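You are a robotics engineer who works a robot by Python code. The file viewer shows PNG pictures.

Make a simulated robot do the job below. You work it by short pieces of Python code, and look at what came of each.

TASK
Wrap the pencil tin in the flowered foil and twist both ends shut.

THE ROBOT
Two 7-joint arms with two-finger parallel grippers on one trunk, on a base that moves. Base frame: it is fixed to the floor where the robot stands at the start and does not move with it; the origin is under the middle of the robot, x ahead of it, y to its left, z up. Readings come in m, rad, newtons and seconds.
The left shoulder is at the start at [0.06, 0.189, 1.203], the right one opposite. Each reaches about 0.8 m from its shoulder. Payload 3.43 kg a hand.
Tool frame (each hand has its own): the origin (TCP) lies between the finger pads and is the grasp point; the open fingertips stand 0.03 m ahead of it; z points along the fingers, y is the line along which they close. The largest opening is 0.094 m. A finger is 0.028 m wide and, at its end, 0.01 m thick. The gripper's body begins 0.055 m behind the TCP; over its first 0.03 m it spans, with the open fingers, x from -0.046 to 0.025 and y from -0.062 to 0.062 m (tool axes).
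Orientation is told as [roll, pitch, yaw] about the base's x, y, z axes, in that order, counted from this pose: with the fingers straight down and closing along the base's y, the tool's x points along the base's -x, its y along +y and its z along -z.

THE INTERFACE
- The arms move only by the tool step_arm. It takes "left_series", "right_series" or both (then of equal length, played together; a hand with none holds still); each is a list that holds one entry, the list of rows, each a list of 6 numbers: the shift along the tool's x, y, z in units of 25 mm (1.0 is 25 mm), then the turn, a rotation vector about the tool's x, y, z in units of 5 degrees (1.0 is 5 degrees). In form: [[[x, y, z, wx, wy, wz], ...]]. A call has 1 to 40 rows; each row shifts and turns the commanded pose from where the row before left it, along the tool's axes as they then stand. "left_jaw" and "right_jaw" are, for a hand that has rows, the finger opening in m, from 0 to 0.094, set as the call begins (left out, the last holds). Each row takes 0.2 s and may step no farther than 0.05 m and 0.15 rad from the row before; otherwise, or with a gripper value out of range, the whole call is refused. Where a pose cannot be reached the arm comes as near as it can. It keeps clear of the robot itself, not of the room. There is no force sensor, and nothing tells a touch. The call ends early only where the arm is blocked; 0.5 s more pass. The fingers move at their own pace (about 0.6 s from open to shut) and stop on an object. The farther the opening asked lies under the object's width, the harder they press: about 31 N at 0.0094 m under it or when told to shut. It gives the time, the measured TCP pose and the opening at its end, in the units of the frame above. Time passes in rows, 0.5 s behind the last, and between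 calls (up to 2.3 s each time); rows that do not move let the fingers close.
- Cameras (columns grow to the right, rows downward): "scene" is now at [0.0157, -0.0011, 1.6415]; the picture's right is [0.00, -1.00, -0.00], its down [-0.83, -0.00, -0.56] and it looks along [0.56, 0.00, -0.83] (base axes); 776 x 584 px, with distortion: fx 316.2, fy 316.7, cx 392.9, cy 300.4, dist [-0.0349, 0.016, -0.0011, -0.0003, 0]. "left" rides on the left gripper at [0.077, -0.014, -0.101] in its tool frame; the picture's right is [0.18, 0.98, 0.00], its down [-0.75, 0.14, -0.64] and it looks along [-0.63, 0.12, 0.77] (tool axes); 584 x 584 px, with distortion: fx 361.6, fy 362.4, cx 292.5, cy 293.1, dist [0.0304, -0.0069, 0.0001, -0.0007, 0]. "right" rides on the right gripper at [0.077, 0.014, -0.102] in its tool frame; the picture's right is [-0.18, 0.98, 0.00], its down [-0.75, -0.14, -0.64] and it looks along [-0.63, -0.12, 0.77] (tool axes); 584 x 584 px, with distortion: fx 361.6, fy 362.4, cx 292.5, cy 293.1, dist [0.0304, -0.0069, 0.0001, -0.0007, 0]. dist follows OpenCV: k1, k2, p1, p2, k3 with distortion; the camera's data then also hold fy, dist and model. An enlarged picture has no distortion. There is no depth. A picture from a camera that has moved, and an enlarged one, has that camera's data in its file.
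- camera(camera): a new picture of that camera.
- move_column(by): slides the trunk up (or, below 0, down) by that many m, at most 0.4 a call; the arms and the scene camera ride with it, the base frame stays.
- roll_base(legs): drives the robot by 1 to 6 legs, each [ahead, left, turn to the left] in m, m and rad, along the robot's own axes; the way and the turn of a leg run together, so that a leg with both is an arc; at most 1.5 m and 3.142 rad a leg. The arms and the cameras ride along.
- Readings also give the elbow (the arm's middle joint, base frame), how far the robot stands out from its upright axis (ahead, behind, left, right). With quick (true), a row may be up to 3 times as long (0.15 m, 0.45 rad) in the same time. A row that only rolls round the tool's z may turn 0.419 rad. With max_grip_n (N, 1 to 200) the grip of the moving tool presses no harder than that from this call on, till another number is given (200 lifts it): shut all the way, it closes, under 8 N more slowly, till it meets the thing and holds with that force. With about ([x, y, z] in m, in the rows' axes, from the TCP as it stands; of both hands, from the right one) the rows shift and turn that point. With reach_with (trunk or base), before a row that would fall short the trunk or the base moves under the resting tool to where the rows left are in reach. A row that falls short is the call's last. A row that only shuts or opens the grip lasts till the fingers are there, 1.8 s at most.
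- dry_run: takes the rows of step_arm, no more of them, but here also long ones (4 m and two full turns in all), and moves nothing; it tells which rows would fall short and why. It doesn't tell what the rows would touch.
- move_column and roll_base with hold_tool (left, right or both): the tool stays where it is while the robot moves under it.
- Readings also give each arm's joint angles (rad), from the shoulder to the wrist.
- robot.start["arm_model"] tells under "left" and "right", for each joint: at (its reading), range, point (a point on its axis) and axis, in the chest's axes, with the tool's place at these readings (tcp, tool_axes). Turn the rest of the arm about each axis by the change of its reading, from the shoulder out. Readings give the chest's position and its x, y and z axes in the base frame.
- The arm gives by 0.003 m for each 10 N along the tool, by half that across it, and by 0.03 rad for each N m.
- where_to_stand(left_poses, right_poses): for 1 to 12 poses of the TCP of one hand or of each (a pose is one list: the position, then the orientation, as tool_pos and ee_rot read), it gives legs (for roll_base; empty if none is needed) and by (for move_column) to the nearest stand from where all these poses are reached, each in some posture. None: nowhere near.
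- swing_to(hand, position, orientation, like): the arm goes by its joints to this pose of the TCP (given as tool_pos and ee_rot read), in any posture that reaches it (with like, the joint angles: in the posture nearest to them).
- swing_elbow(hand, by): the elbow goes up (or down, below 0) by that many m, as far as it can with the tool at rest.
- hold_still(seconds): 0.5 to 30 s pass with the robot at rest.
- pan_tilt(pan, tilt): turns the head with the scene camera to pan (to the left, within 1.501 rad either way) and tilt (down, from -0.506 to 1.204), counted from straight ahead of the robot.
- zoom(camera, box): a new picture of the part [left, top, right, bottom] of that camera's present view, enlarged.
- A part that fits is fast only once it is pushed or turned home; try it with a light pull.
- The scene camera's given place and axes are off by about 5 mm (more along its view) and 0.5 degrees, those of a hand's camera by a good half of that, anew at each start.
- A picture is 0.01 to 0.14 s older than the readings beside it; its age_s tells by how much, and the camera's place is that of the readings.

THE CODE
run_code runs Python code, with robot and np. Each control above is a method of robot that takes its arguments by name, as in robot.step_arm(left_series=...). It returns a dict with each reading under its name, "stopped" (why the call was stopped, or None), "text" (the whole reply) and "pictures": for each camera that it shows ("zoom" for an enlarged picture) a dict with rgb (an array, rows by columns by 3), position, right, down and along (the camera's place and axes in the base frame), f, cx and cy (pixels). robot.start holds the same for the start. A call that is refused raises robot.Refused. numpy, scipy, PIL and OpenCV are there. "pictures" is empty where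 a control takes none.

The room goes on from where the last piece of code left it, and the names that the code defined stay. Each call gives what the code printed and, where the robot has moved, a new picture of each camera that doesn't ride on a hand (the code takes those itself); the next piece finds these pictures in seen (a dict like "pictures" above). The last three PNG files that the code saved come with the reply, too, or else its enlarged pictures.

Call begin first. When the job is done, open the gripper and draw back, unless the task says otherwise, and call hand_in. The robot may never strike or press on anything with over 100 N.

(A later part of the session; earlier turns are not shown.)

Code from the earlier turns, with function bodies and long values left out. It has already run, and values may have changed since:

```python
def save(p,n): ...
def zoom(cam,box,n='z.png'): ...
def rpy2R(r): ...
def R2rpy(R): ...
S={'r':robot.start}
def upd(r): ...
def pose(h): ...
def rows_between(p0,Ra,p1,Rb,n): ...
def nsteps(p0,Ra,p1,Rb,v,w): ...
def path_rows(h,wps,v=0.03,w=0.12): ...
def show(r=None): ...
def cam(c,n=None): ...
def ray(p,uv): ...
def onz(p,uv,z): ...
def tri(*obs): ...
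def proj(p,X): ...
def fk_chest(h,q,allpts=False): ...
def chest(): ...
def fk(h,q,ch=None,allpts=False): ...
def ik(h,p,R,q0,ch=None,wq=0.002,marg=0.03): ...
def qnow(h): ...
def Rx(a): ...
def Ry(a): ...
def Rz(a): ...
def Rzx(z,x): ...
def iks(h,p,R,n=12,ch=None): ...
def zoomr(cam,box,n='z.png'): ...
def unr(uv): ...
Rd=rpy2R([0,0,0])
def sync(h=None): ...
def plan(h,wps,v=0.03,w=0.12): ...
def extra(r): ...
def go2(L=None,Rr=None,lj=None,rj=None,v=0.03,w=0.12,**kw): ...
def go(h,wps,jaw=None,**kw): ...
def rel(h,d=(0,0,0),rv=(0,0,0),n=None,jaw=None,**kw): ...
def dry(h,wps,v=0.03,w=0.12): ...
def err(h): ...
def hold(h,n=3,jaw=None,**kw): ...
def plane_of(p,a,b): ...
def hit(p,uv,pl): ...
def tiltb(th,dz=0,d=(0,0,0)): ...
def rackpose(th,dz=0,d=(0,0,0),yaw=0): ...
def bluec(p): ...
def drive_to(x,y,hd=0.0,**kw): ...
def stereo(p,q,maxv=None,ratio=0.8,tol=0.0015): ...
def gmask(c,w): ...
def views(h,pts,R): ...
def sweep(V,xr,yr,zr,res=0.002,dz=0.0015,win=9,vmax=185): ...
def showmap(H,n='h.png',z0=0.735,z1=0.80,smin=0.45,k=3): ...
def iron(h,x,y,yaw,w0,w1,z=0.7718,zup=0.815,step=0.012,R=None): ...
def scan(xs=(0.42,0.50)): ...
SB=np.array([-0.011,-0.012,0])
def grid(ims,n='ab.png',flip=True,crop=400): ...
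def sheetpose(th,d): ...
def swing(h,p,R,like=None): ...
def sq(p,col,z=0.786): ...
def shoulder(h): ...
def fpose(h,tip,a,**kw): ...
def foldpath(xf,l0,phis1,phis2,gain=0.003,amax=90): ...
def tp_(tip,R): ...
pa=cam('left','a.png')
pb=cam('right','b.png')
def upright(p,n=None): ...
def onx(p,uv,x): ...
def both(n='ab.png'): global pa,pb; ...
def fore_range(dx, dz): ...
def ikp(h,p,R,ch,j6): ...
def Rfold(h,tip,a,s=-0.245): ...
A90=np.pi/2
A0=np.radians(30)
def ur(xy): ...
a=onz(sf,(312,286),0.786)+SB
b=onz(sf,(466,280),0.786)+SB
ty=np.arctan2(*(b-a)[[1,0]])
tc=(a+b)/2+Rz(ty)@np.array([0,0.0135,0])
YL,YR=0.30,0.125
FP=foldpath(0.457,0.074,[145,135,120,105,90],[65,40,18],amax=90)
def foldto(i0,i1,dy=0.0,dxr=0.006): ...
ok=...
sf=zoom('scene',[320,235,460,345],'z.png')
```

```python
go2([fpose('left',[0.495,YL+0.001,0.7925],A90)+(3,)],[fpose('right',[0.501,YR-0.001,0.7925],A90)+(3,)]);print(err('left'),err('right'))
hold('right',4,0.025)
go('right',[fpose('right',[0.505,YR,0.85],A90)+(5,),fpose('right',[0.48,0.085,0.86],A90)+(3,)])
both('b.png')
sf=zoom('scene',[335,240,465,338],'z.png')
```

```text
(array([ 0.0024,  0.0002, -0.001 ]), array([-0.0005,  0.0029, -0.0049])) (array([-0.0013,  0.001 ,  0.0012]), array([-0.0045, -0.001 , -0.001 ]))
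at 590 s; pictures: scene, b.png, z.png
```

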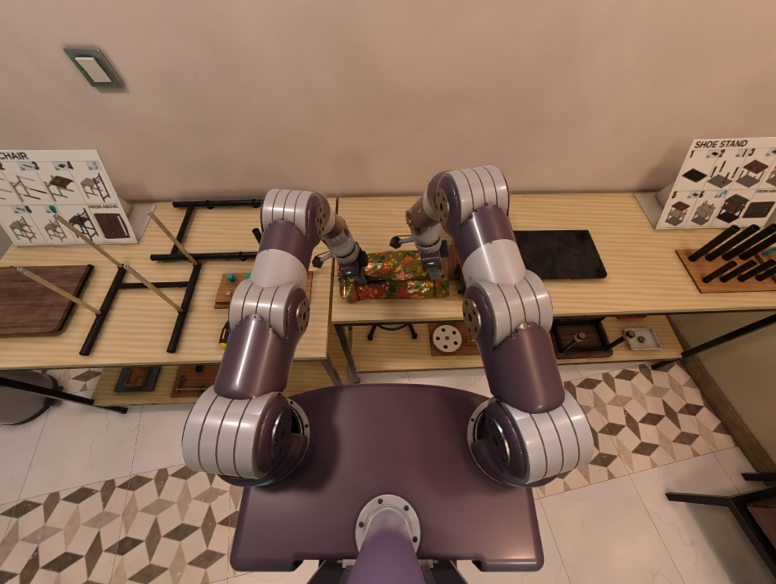

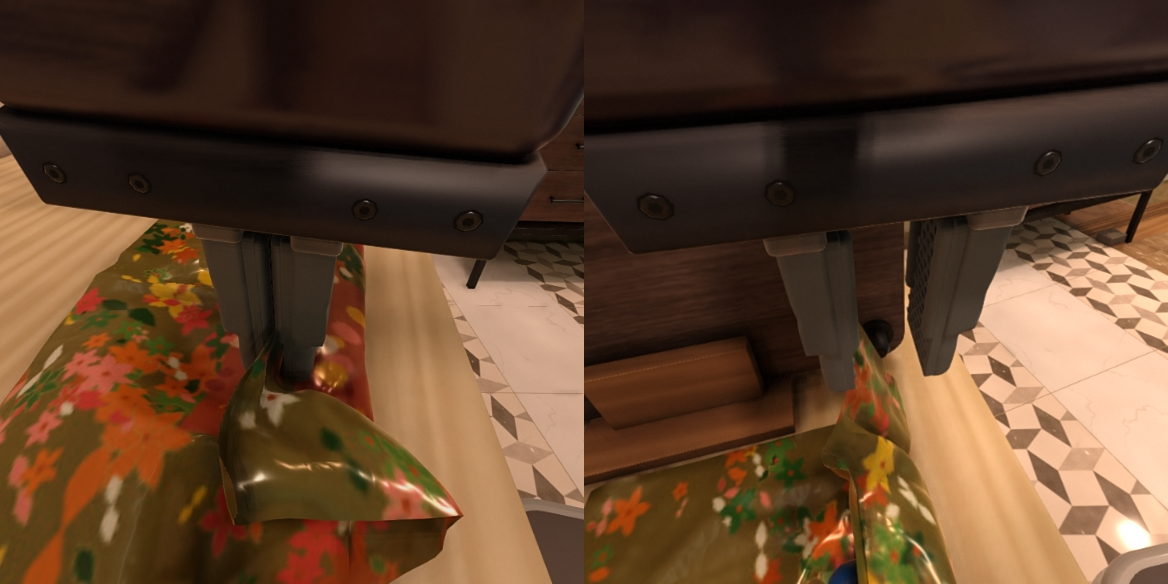

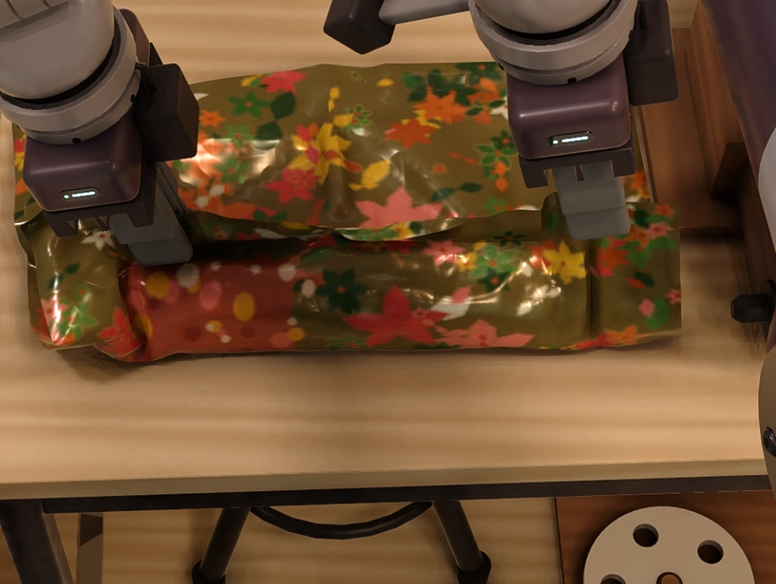

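```python
def F(h,x,y,z,n=None,a=A90):
    p=fpose(h,[x,y,z],a);return p+(n,) if n else p
wps=[F('right',0.481,0.145,0.85,3),F('right',0.481,0.145,0.752,8)]
if dry('right',wps):
    go('right',wps[:1],jaw=0.094,max_grip_n=20);hold('right',2)
    r=go('right',wps[1:]);print(err('right'))
    both('a.png')
    go('right',[F('right',0.487,0.145,0.752,2),(None,None,5)],jaw=0.0);print(S['r']['right_gripper_width'],err('right'))
    both('b.png')
    sf=zoom('scene',[335,240,465,338],'z.png')
```

```text
right 11 every row is in reach
(array([0.0005, 0.0005, 0.0009]), array([-0.0015,  0.0029,  0.0021]))
0.0589 (array([-0.0011,  0.0008,  0.0003]), array([-0.0055,  0.0029,  0.0021]))
at 596 s; pictures: scene, a.png, b.png, z.png
```

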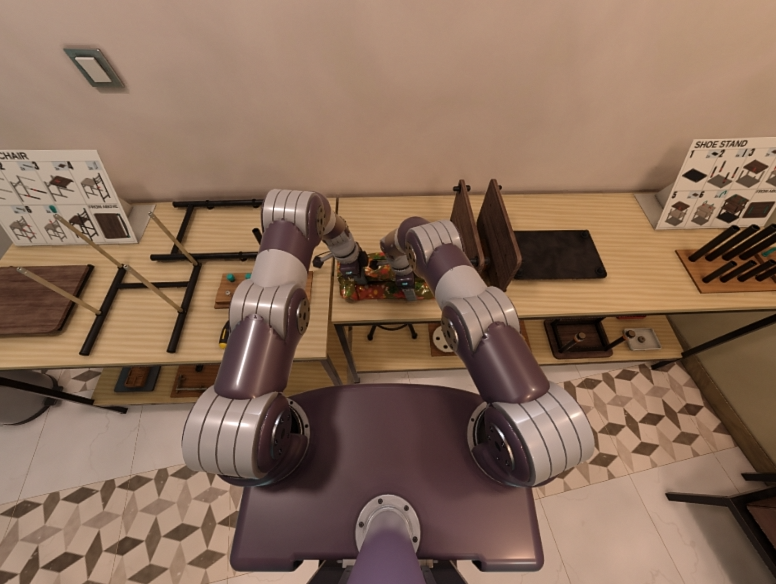

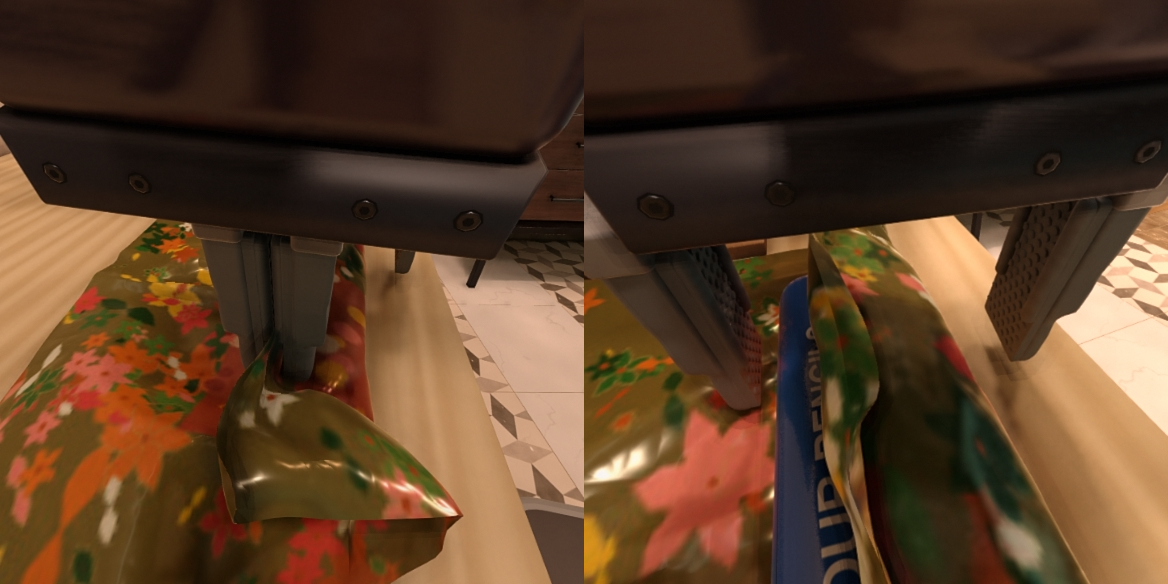

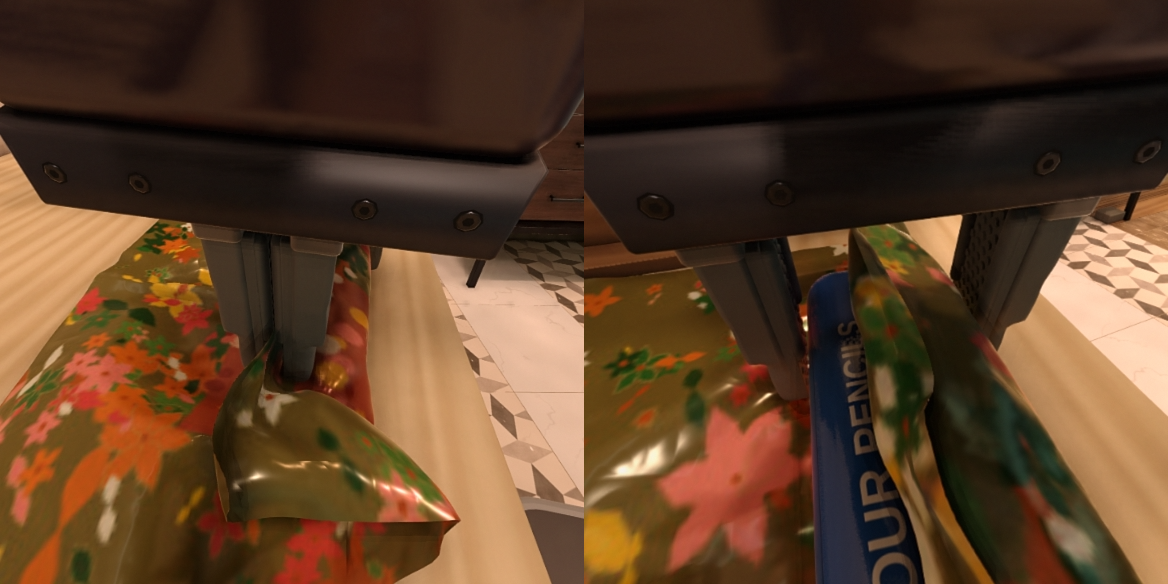

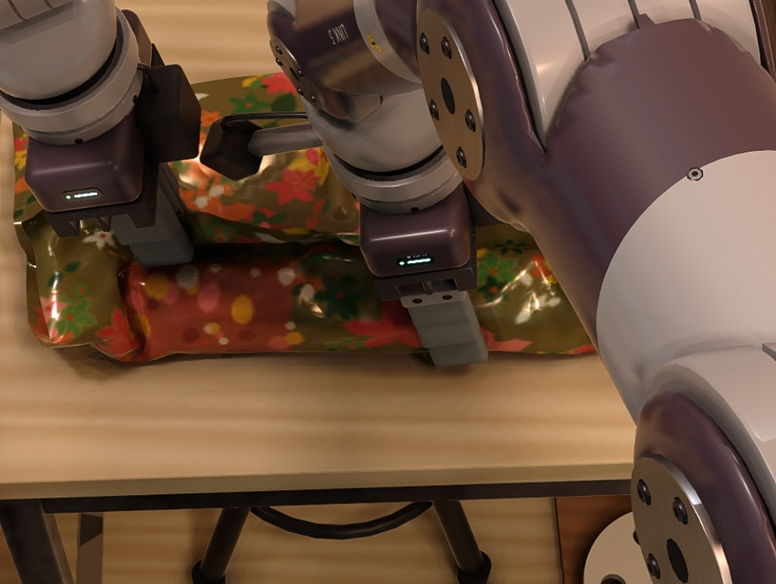

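```python
hold('left',3,0.02,max_grip_n=20)
wps=[F('left',0.525,0.295,0.7925,6),F('left',0.533,0.295,0.788,2)]
if dry('left',wps):
    go('left',wps);print(err('left'))
both('a.png')
go('left',[F('left',0.53,0.30,0.84,4),F('left',0.47,0.34,0.88,4)])
both('b.png')
sf=zoom('scene',[325,240,455,338],'z.png')
```

```text
left 8 every row is in reach
(array([ 0.0008, -0.0005, -0.0019]), array([ 0.0045,  0.0039, -0.0062]))
at 604 s; pictures: scene, a.png, b.png, z.png
```

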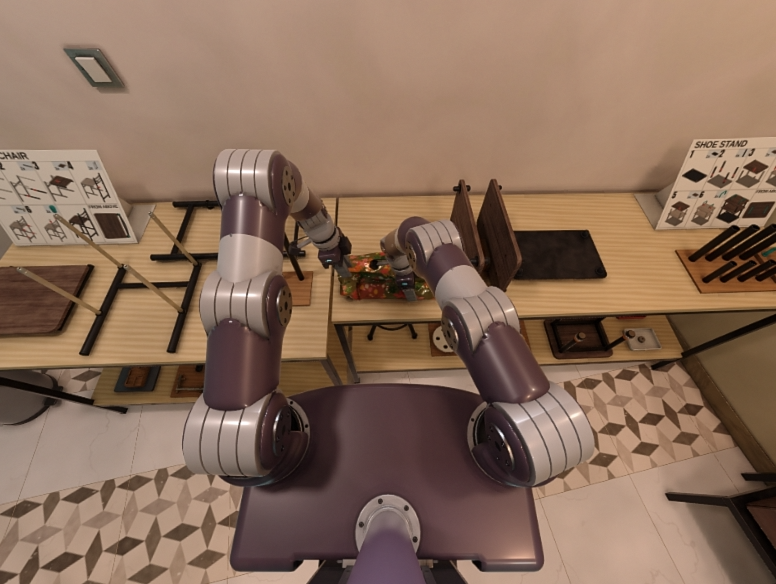

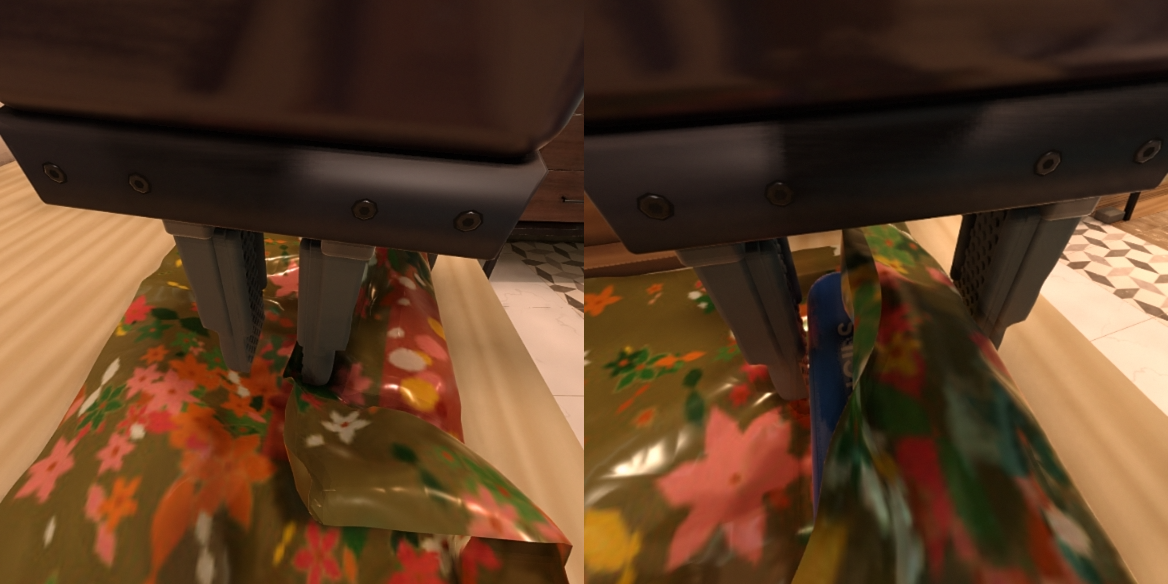

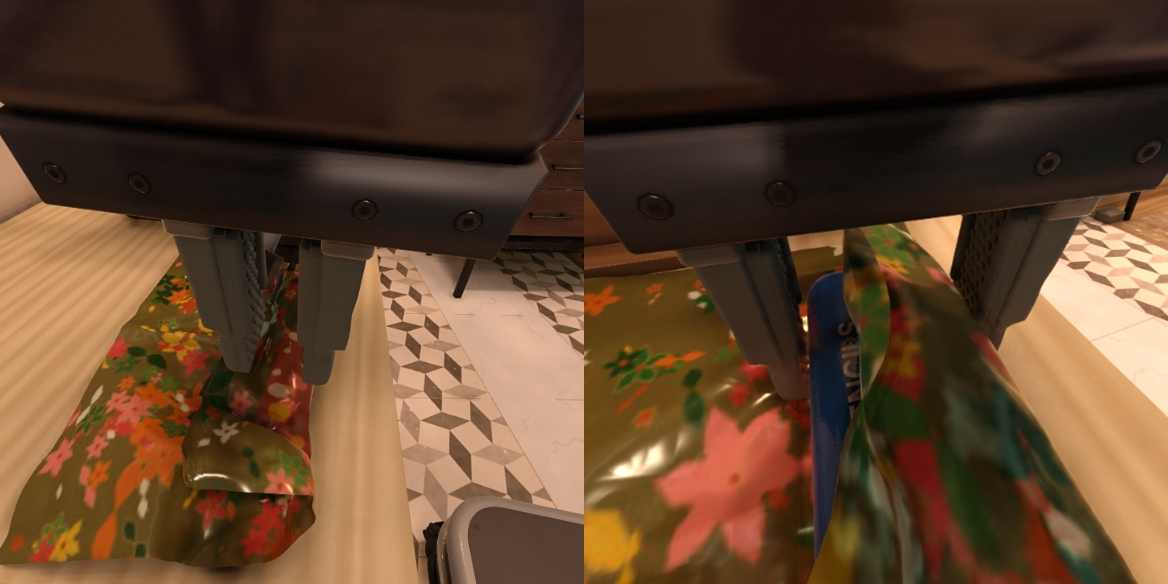

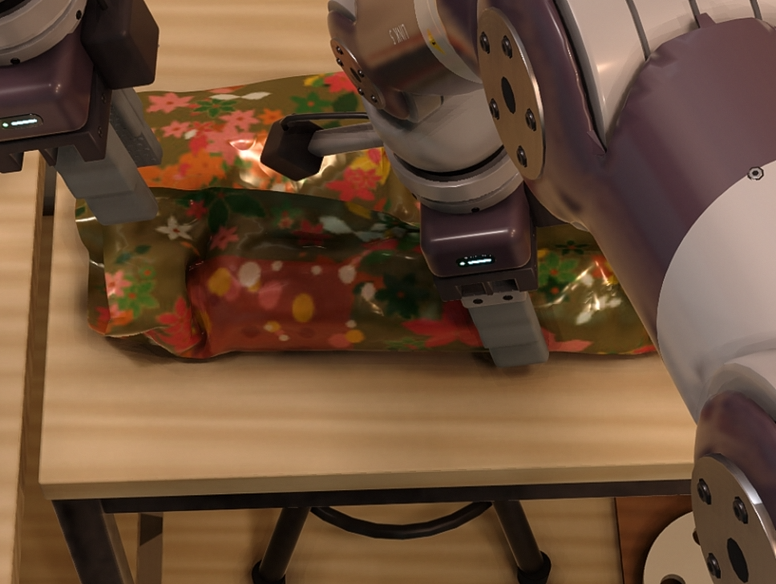

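```python
hold('right',4,0.085)
go('right',[F('right',0.483,0.145,0.85,8)])
sf=zoom('scene',[325,240,455,338],'z0.png')
both('a.png')
```

```text
at 610 s; pictures: scene, z0.png, a.png
```

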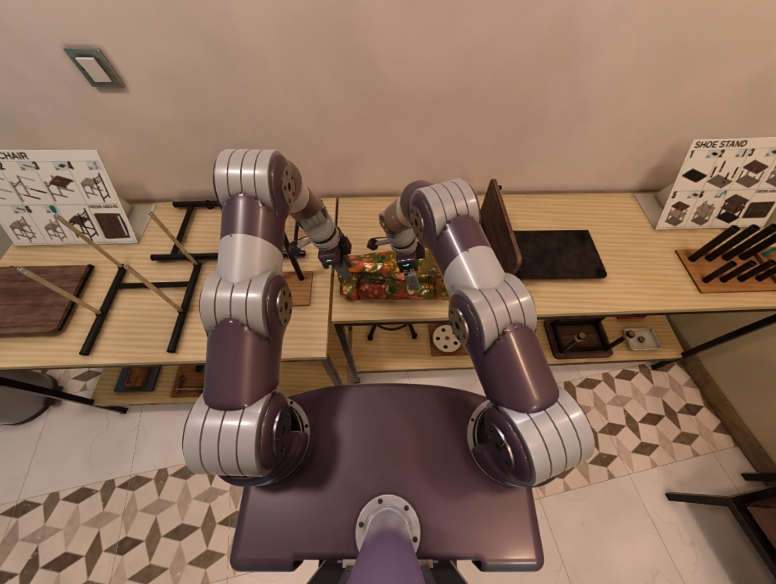

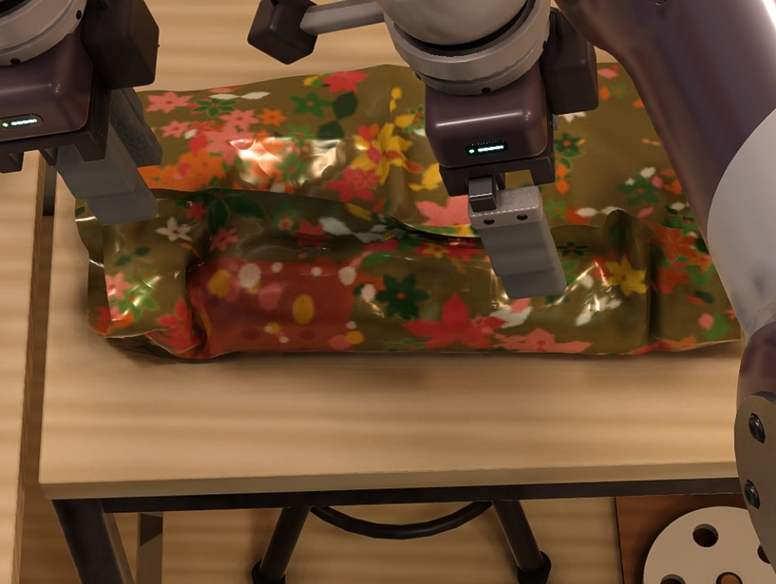

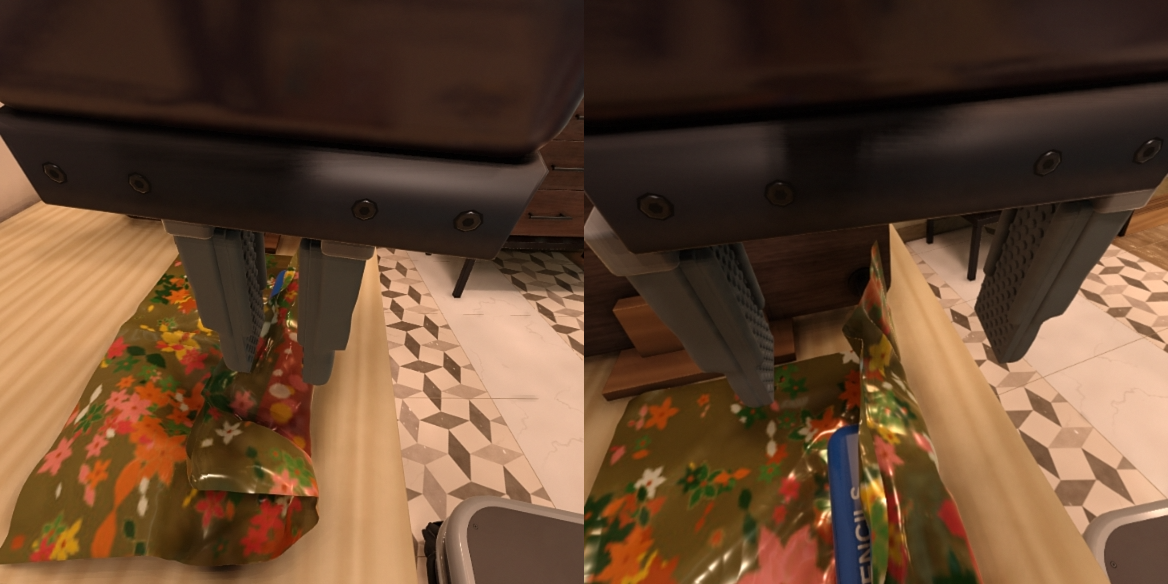

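```python
go('right',[F('right',0.44,0.118,0.85,3)],jaw=0.0)
go('left',[F('left',0.487,0.296,0.83,4),F('left',0.487,0.296,0.795,4)],jaw=0.0);go('left',[F('left',0.487,0.296,0.791,1)]);print(err('left'))
for y in [0.118,0.068]:
    wps=[F('right',0.44,y,0.83,2),F('right',0.445,y,0.803,3),F('right',0.485,y,0.794,5),F('right',0.51,y,0.791,4),F('right',0.515,y,0.788,2),F('right',0.515,y,0.84,4),F('right',0.44,y,0.85,3)]
    if dry('right',wps):
        r=go('right',wps[:5]);print(err('right'))
        if r['bad']:break
        go('right',wps[5:])
both('a.png')
sf=zoom('scene',[335,240,465,338],'z0.png')
```

```text
(array([ 0.0015, -0.0009, -0.0017]), array([ 0.0045,  0.0039, -0.0002]))
right 23 every row is in reach
(array([0.0005, 0.0001, 0.0011]), array([-0.0045,  0.0058,  0.0033]))
right 23 every row is in reach
(array([0.0003, 0.0001, 0.0007]), array([-0.0045,  0.0039,  0.0018]))
at 625 s; pictures: scene, a.png, z0.png
```

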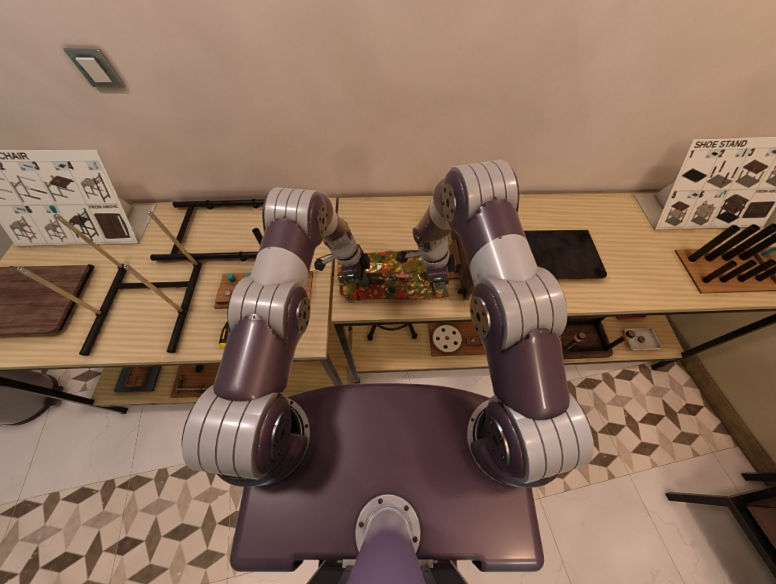

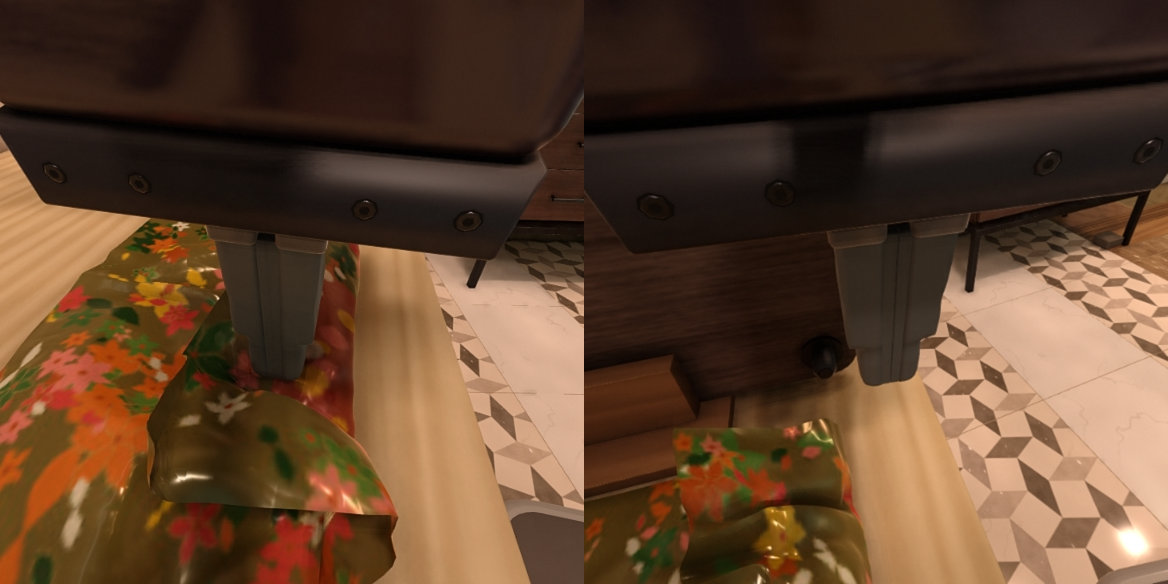

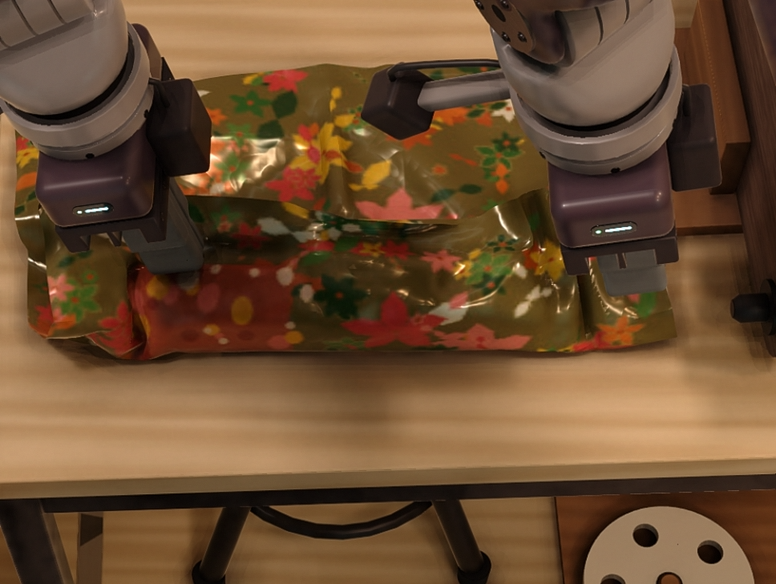

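```python
go('right',[F('right',0.42,0.07,1.0,6),F('right',0.40,0.0,1.04,4)])
go('left',[F('left',0.48,0.296,0.83,3)])
for y in [0.225,0.175]:
    wps=[F('left',0.455,y,0.83,4),F('left',0.46,y,0.80,3),F('left',0.485,y,0.795,4),F('left',0.508,y,0.7935,4),F('left',0.508,y,0.79,1),F('left',0.508,y,0.83,3)]
    if dry('left',wps):
        r=go('left',wps[:5]);print(err('left'))
        go('left',wps[5:])
        if r['bad']:break
go('left',[F('left',0.47,0.33,0.90,6)],jaw=0.094)
pa=cam('left','a.png');upright(pa,'a.png')
go('left',[F('left',0.44,0.42,0.98,5)])
sf=zoom('scene',[325,238,465,343],'z0.png')
```

```text
left 19 every row is in reach
(array([ 0.0031, -0.001 , -0.0011]), array([ 0.0065,  0.0039, -0.0002]))
left 19 every row is in reach
(array([ 0.0035, -0.0013, -0.0017]), array([0.0065, 0.0019, 0.0003]))
at 642 s; pictures: scene, a.png, z0.png
```

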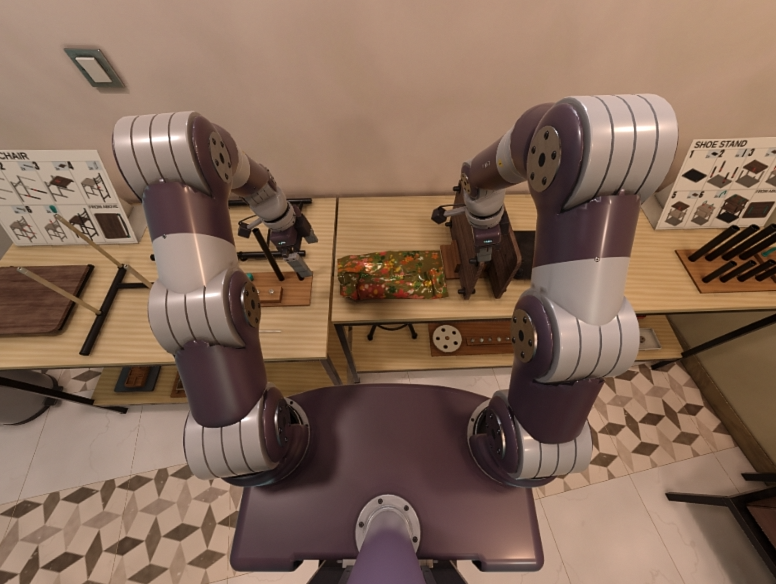

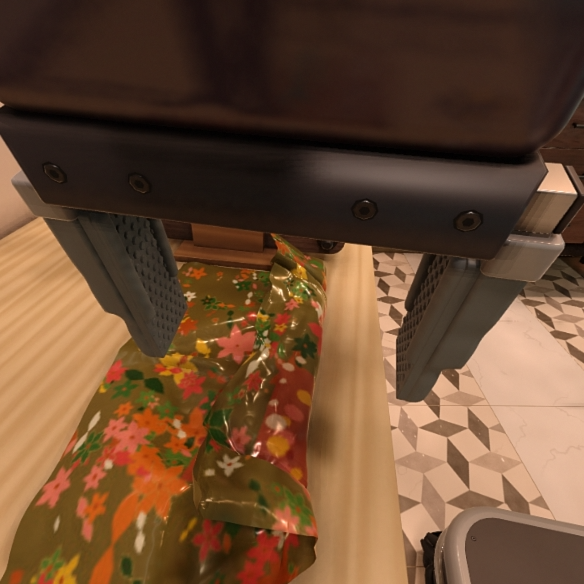

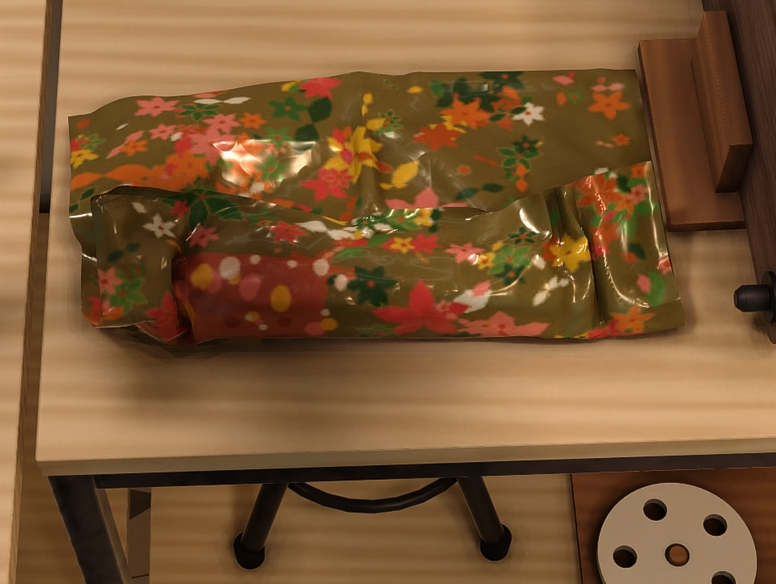

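```python
Rm=rpy2R([0,0,-1.525])
q,e,er=ik('left',np.array([0.44,0.33,1.0]),Rm,[-0.2,0.7,0.6,1.3,0,0.55,-1.4]);print(q,e)
swing('left',[0.44,0.33,1.0],Rm,q)
go('left',[([0.483,0.214,0.90],Rm),([0.483,0.214,0.865],Rm)],jaw=0.094);print(err('left'))
pa=cam('left','a.png');upright(pa,'a.png')
print(onz(pa,(583-0,0),0.76))
```

```text
[-0.1761  0.4952  0.5289  1.3878 -0.0016  0.7291 -1.3489] 3.984605505202958e-06
[] None
(array([-0.0017, -0.0021, -0.0008]), array([-0.0018, -0.0041, -0.001 ]))
[0.5888 0.3114 0.76  ]
at 648 s; pictures: scene, a.png
```

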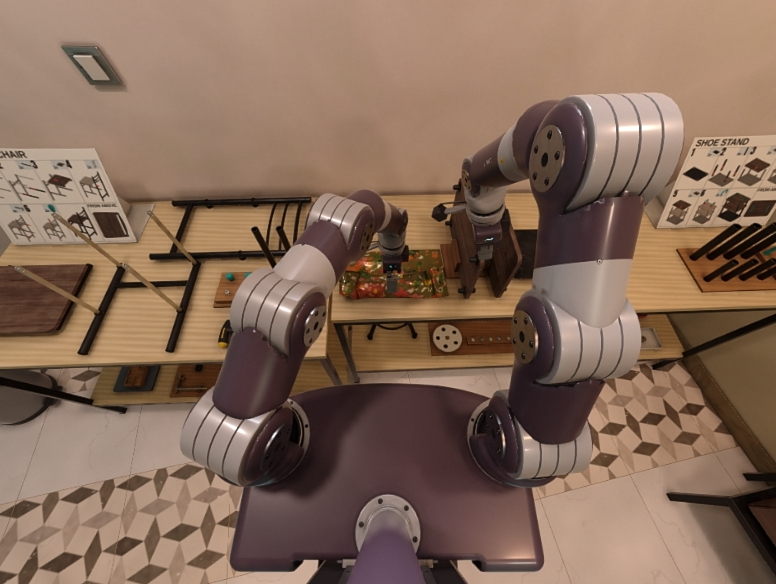

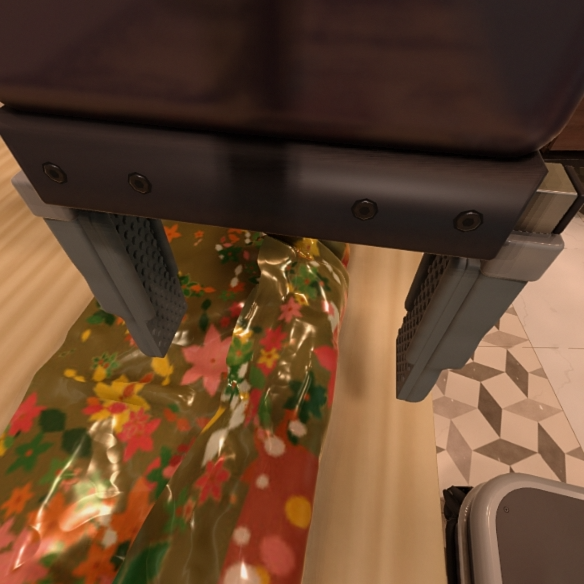

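```python
print(onz(pa,(263,113),0.77),onz(pa,(583-232,583-370),0.795),onz(pa,(583-205,583-440),0.795))
r=go('left',[([0.485,0.214,0.784],Rm)],v=0.012);print(err('left'))
if not r['bad']:
    hold('left',8,0.0,max_grip_n=18);print(S['r']['left_gripper_width'],err('left'))
    go('left',[([0.485,0.214,0.812],Rm,6)])
    sf=zoom('scene',[315,225,475,345],'z0.png')
    go('left',[([0.48,0.212,0.812],Rz(0.5)@Rm,6),([0.475,0.205,0.812],Rz(1.05)@Rm,6)]);print(S['r']['left_gripper_width'])
    sf=zoom('scene',[315,225,475,345],'z1.png')
    pa=cam('left','a.png');upright(pa,'a.png')
```

```text
[0.4611 0.2391 0.77  ] [0.514  0.2093 0.795 ] [0.5144 0.245  0.795 ]
(array([-0.0007,  0.0011, -0.001 ]), array([-0.0018, -0.0041, -0.001 ]))
0.0551 (array([-0.001 , -0.0001, -0.0015]), array([-0.0038, -0.0052, -0.001 ]))
0.0551
at 659 s; pictures: scene, z0.png, z1.png, a.png
```

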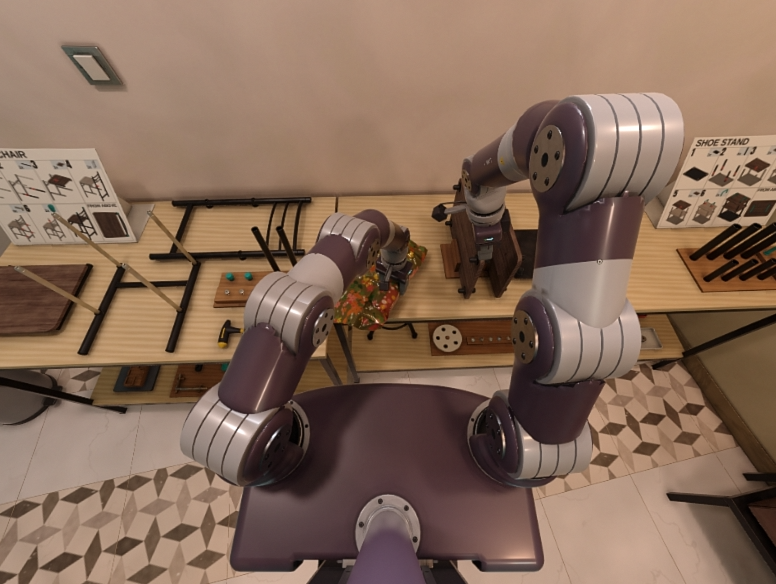

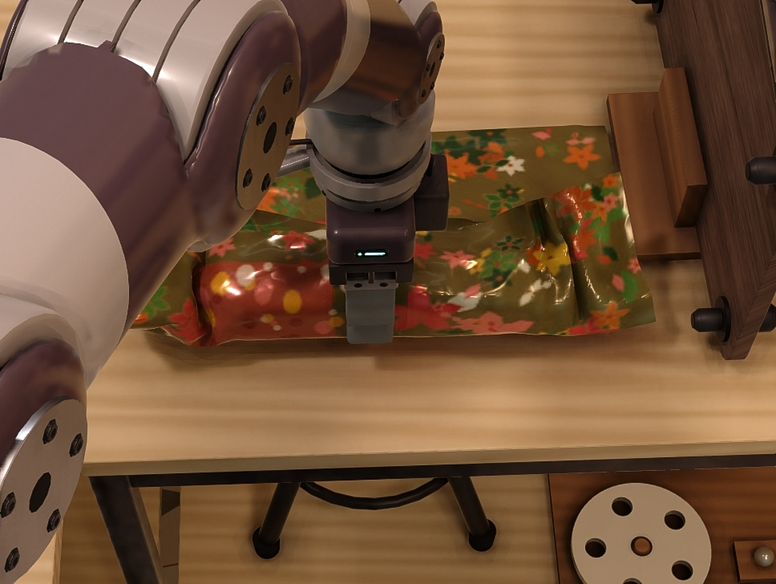

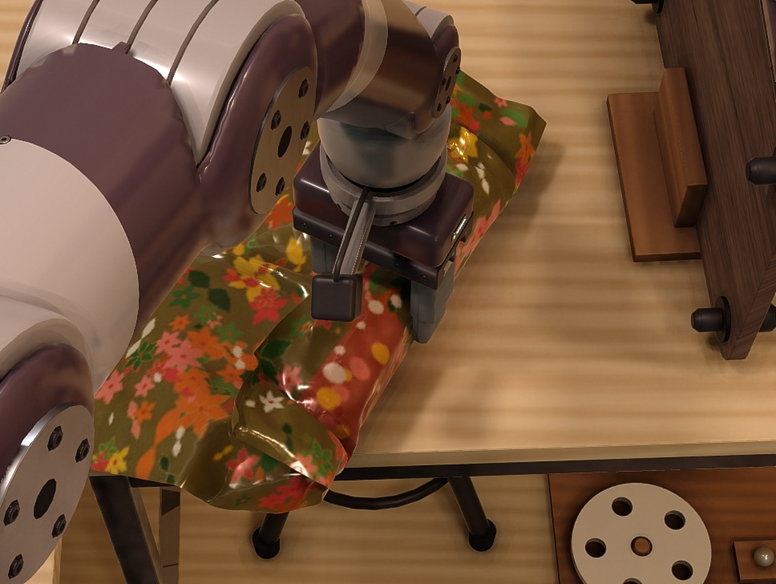

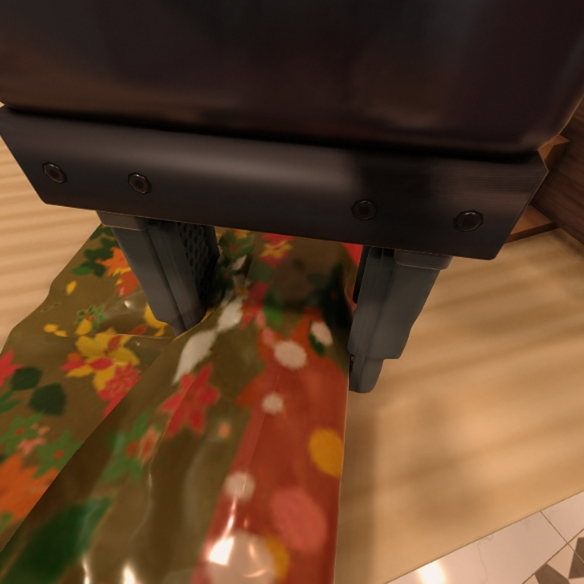

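```python
go('left',[([0.475,0.195,0.812],Rz(1.6)@Rm,6),([0.48,0.20,0.812],Rz(2.2)@Rm,7)])
sf=zoom('scene',[315,225,475,345],'z0.png')
go('left',[([0.49,0.212,0.812],Rz(2.7)@Rm,6),([0.495,0.22,0.812],Rz(np.pi)@Rm,6)]);print(S['r']['left_gripper_width'],qnow('left'))
sf=zoom('scene',[315,245,475,365],'z1.png')
pa=cam('left','a.png');upright(pa,'a.png')
```

```text
0.0551 [-0.367  1.274  0.311  0.826  0.002  0.728  1.977]
at 665 s; pictures: scene, z0.png, z1.png, a.png
```

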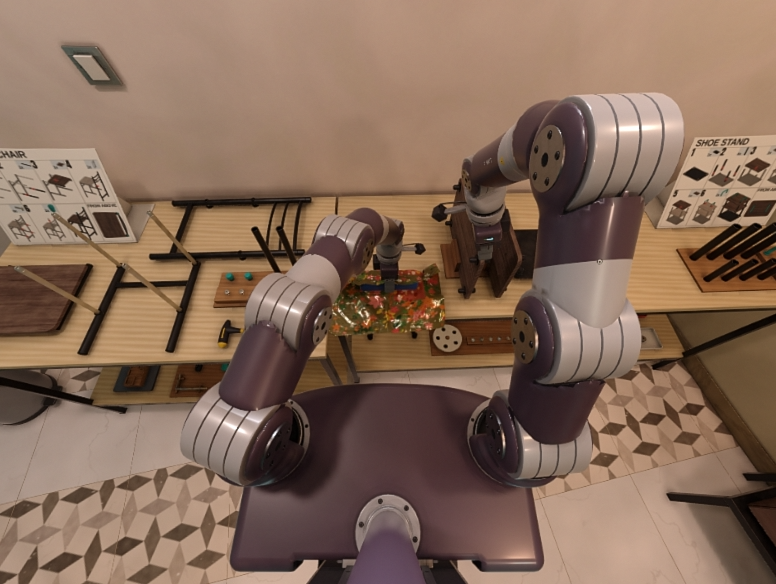

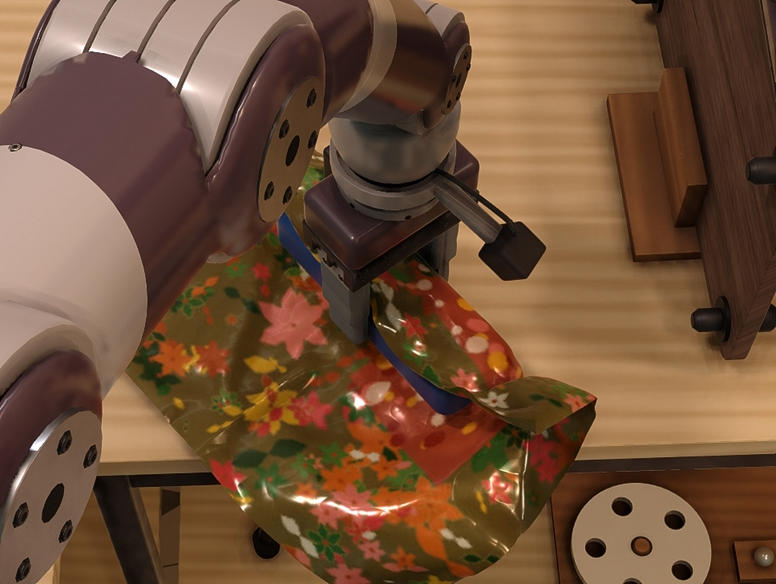

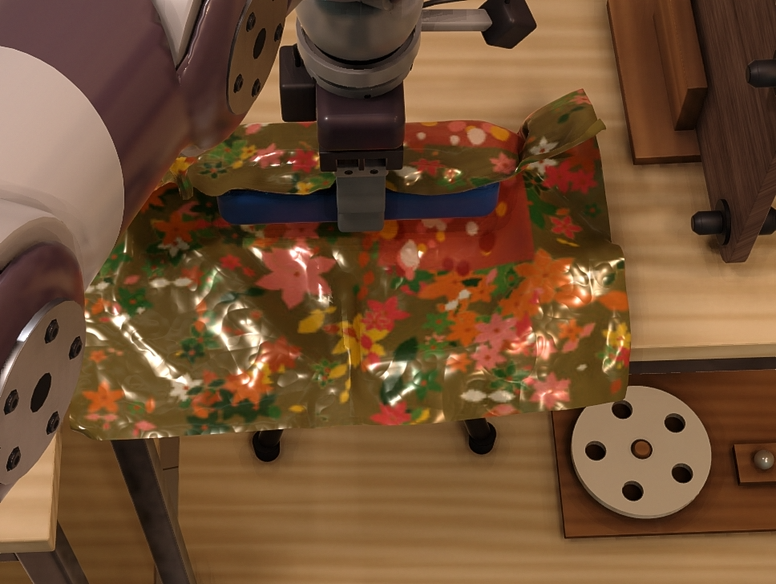

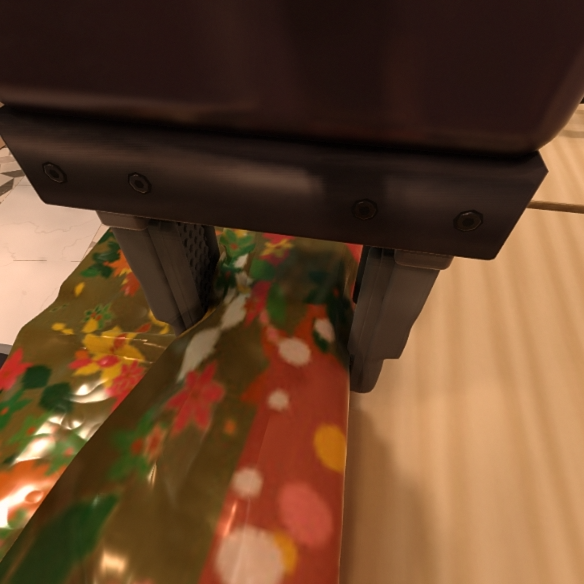

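```python
Rm2=Rz(np.pi-0.01)@Rm
go('left',[([0.497,0.209,0.812],Rm2,3),([0.497,0.209,0.786],Rm2,6)]);print(err('left'))
hold('left',5,0.085,max_grip_n=200)
go('left',[([0.497,0.209,0.88],Rm2,8)])
pa=cam('left','a.png');upright(pa,'a.png')
go('left',[([0.44,0.32,0.98],Rd),([0.40,0.42,1.02],Rm)])
sf=zoom('scene',[320,245,470,358],'z1.png')
```

```text
(array([ 0.0005, -0.001 , -0.0013]), array([-0.003 ,  0.0009,  0.0044]))
at 677 s; pictures: scene, a.png, z1.png
```

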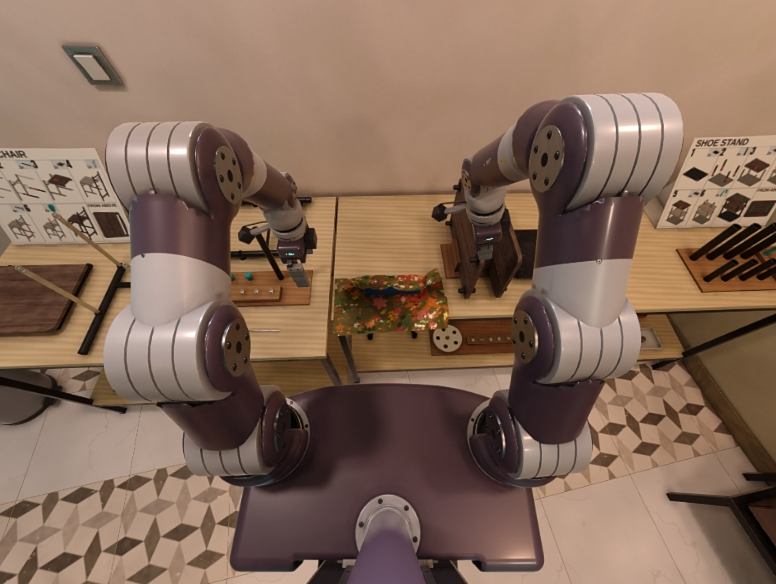

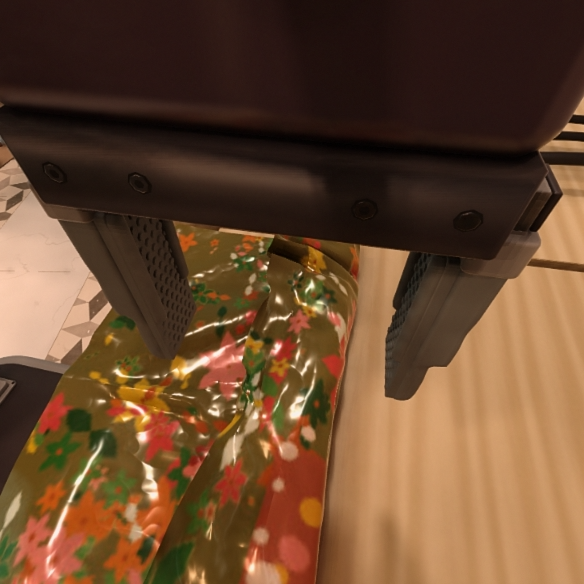

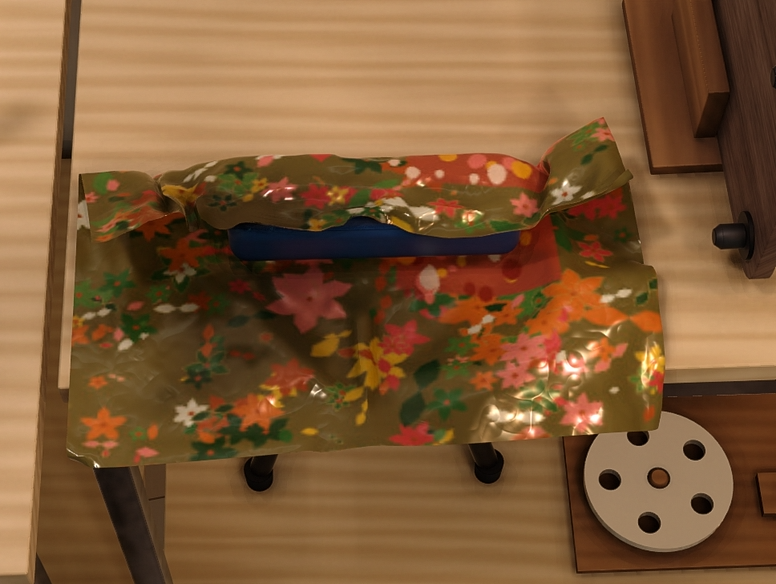

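```python
for uv in [(130,466),(230,458),(400,447),(520,440),(655,428)]: print(onz(sf,uv,0.74)+SB)
print('tin bottom',onz(sf,(235,260),0.745)+SB,onz(sf,(515,252),0.745)+SB)
r=upd(robot.move_column(by=0.15));sync()
YL,YR=0.305,0.115
A0=np.radians(25)
p,R=fpose('left',[0.33,YL+0.015,0.97],np.radians(35));q,e,er=ik('left',p,R,[-0.3,1.0,1.3,1.1,0.0,-1.45,-1.45]);print(q,e)
swing('left',p,R,q)
for a,x,y,z in [(80,0.41,0.08,1.12),(65,0.39,0.12,1.06),(50,0.36,0.13,1.0),(35,0.33,0.13,0.97)]:
    r=go('right',[fpose('right',[x,y,z],np.radians(a))],w=0.07)
    if r['bad']:break
show()
L=[fpose('left',[0.305,YL+0.012,0.905],A0)];Rr=[fpose('right',[0.31,YR+0.012,0.905],A0)]
if dry('left',L) and dry('right',Rr):
    r=go2(L,Rr,lj=0.05,rj=0.05);show()
```

```text
[0.33   0.3485 0.74  ]
[0.3352 0.2904 0.74  ]
[0.3423 0.1908 0.74  ]
[0.3469 0.1201 0.74  ]
[0.3548 0.04   0.74  ]
tin bottom [0.4668 0.293  0.745 ] [0.4729 0.1184 0.745 ]
[-0.2098  0.6538  1.372   1.5776 -0.0753 -1.4418 -1.4424] 1.5299874405525885e-05
[] None
t 687.1 stopped None
  left [0.3059, 0.3273, 0.9872] [0.97, -0.144, -1.774] w 0.0852 q [-0.201, 0.661, 1.37, 1.573, -0.084, -1.438, -1.443]
  right [0.307, 0.1384, 0.9882] [0.976, -0.144, -1.773] w 0.0001 q [-0.887, 0.536, 1.464, 1.279, 1.11, -1.04, 1.545]
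left 3 every row is in reach
right 3 right hand would fall short: row 3 (row 3: the arm would meet the robot's body; short by 0.025 m and 0.052 rad; the last pose is in reach with the trunk moved by -0.3 m; with reach_with the robot looks for a place from which the rows are in reach)
at 687 s; pictures: scene
```

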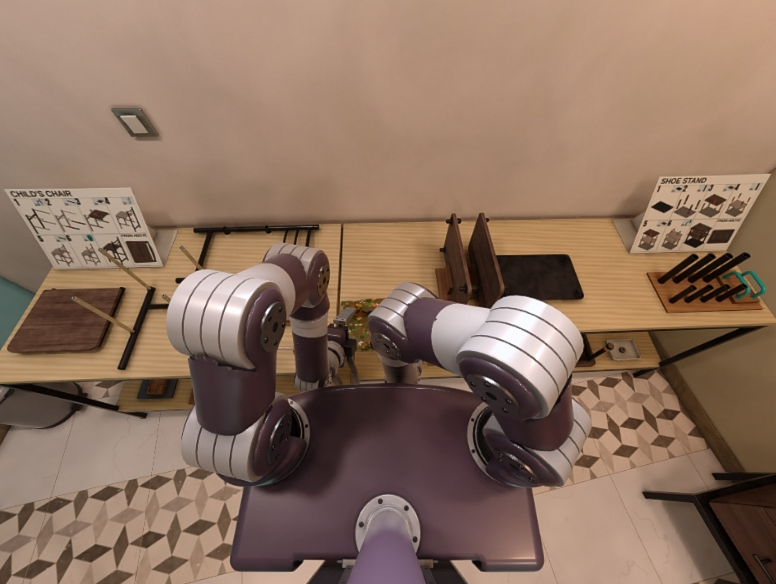

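```python
drive_to(-0.08,0.212)
L=[fpose('left',[0.305,YL+0.012,0.905],A0)];Rr=[fpose('right',[0.31,YR+0.012,0.905],A0)]
if dry('left',L) and dry('right',Rr):
    r=go2(L,Rr,lj=0.05,rj=0.05);show()
    if not r['bad']:
        r=upd(robot.move_column(by=-0.15));sync();show()
        both('a.png')
```

```text
[] [-0.0839, 0.2126, -0.0]
left 3 every row is in reach
right 3 every row is in reach
!! stopped in row 3 (right hand): the arm was blocked (arm near the robot's body); the commanded pose is now the measured one ["stopped in row 3 (right hand): the arm was blocked (arm near the robot's body); the commanded pose is now the measured one"]
t 690.2 stopped stopped in row 3 (right hand): the arm was blocked (arm near the robot's body); the commanded pose is now the measured one
  left [0.2798, 0.3231, 0.945] [1.08, -0.124, -1.792] w 0.0504 q [-0.222, 0.967, 1.391, 1.248, -0.056, -1.55, -1.461]
  right [0.2808, 0.1342, 0.9447] [1.08, -0.129, -1.796] w 0.0497 q [-0.908, 1.03, 1.124, 1.274, 1.082, -1.206, 1.712]
at 690 s; pictures: scene
```

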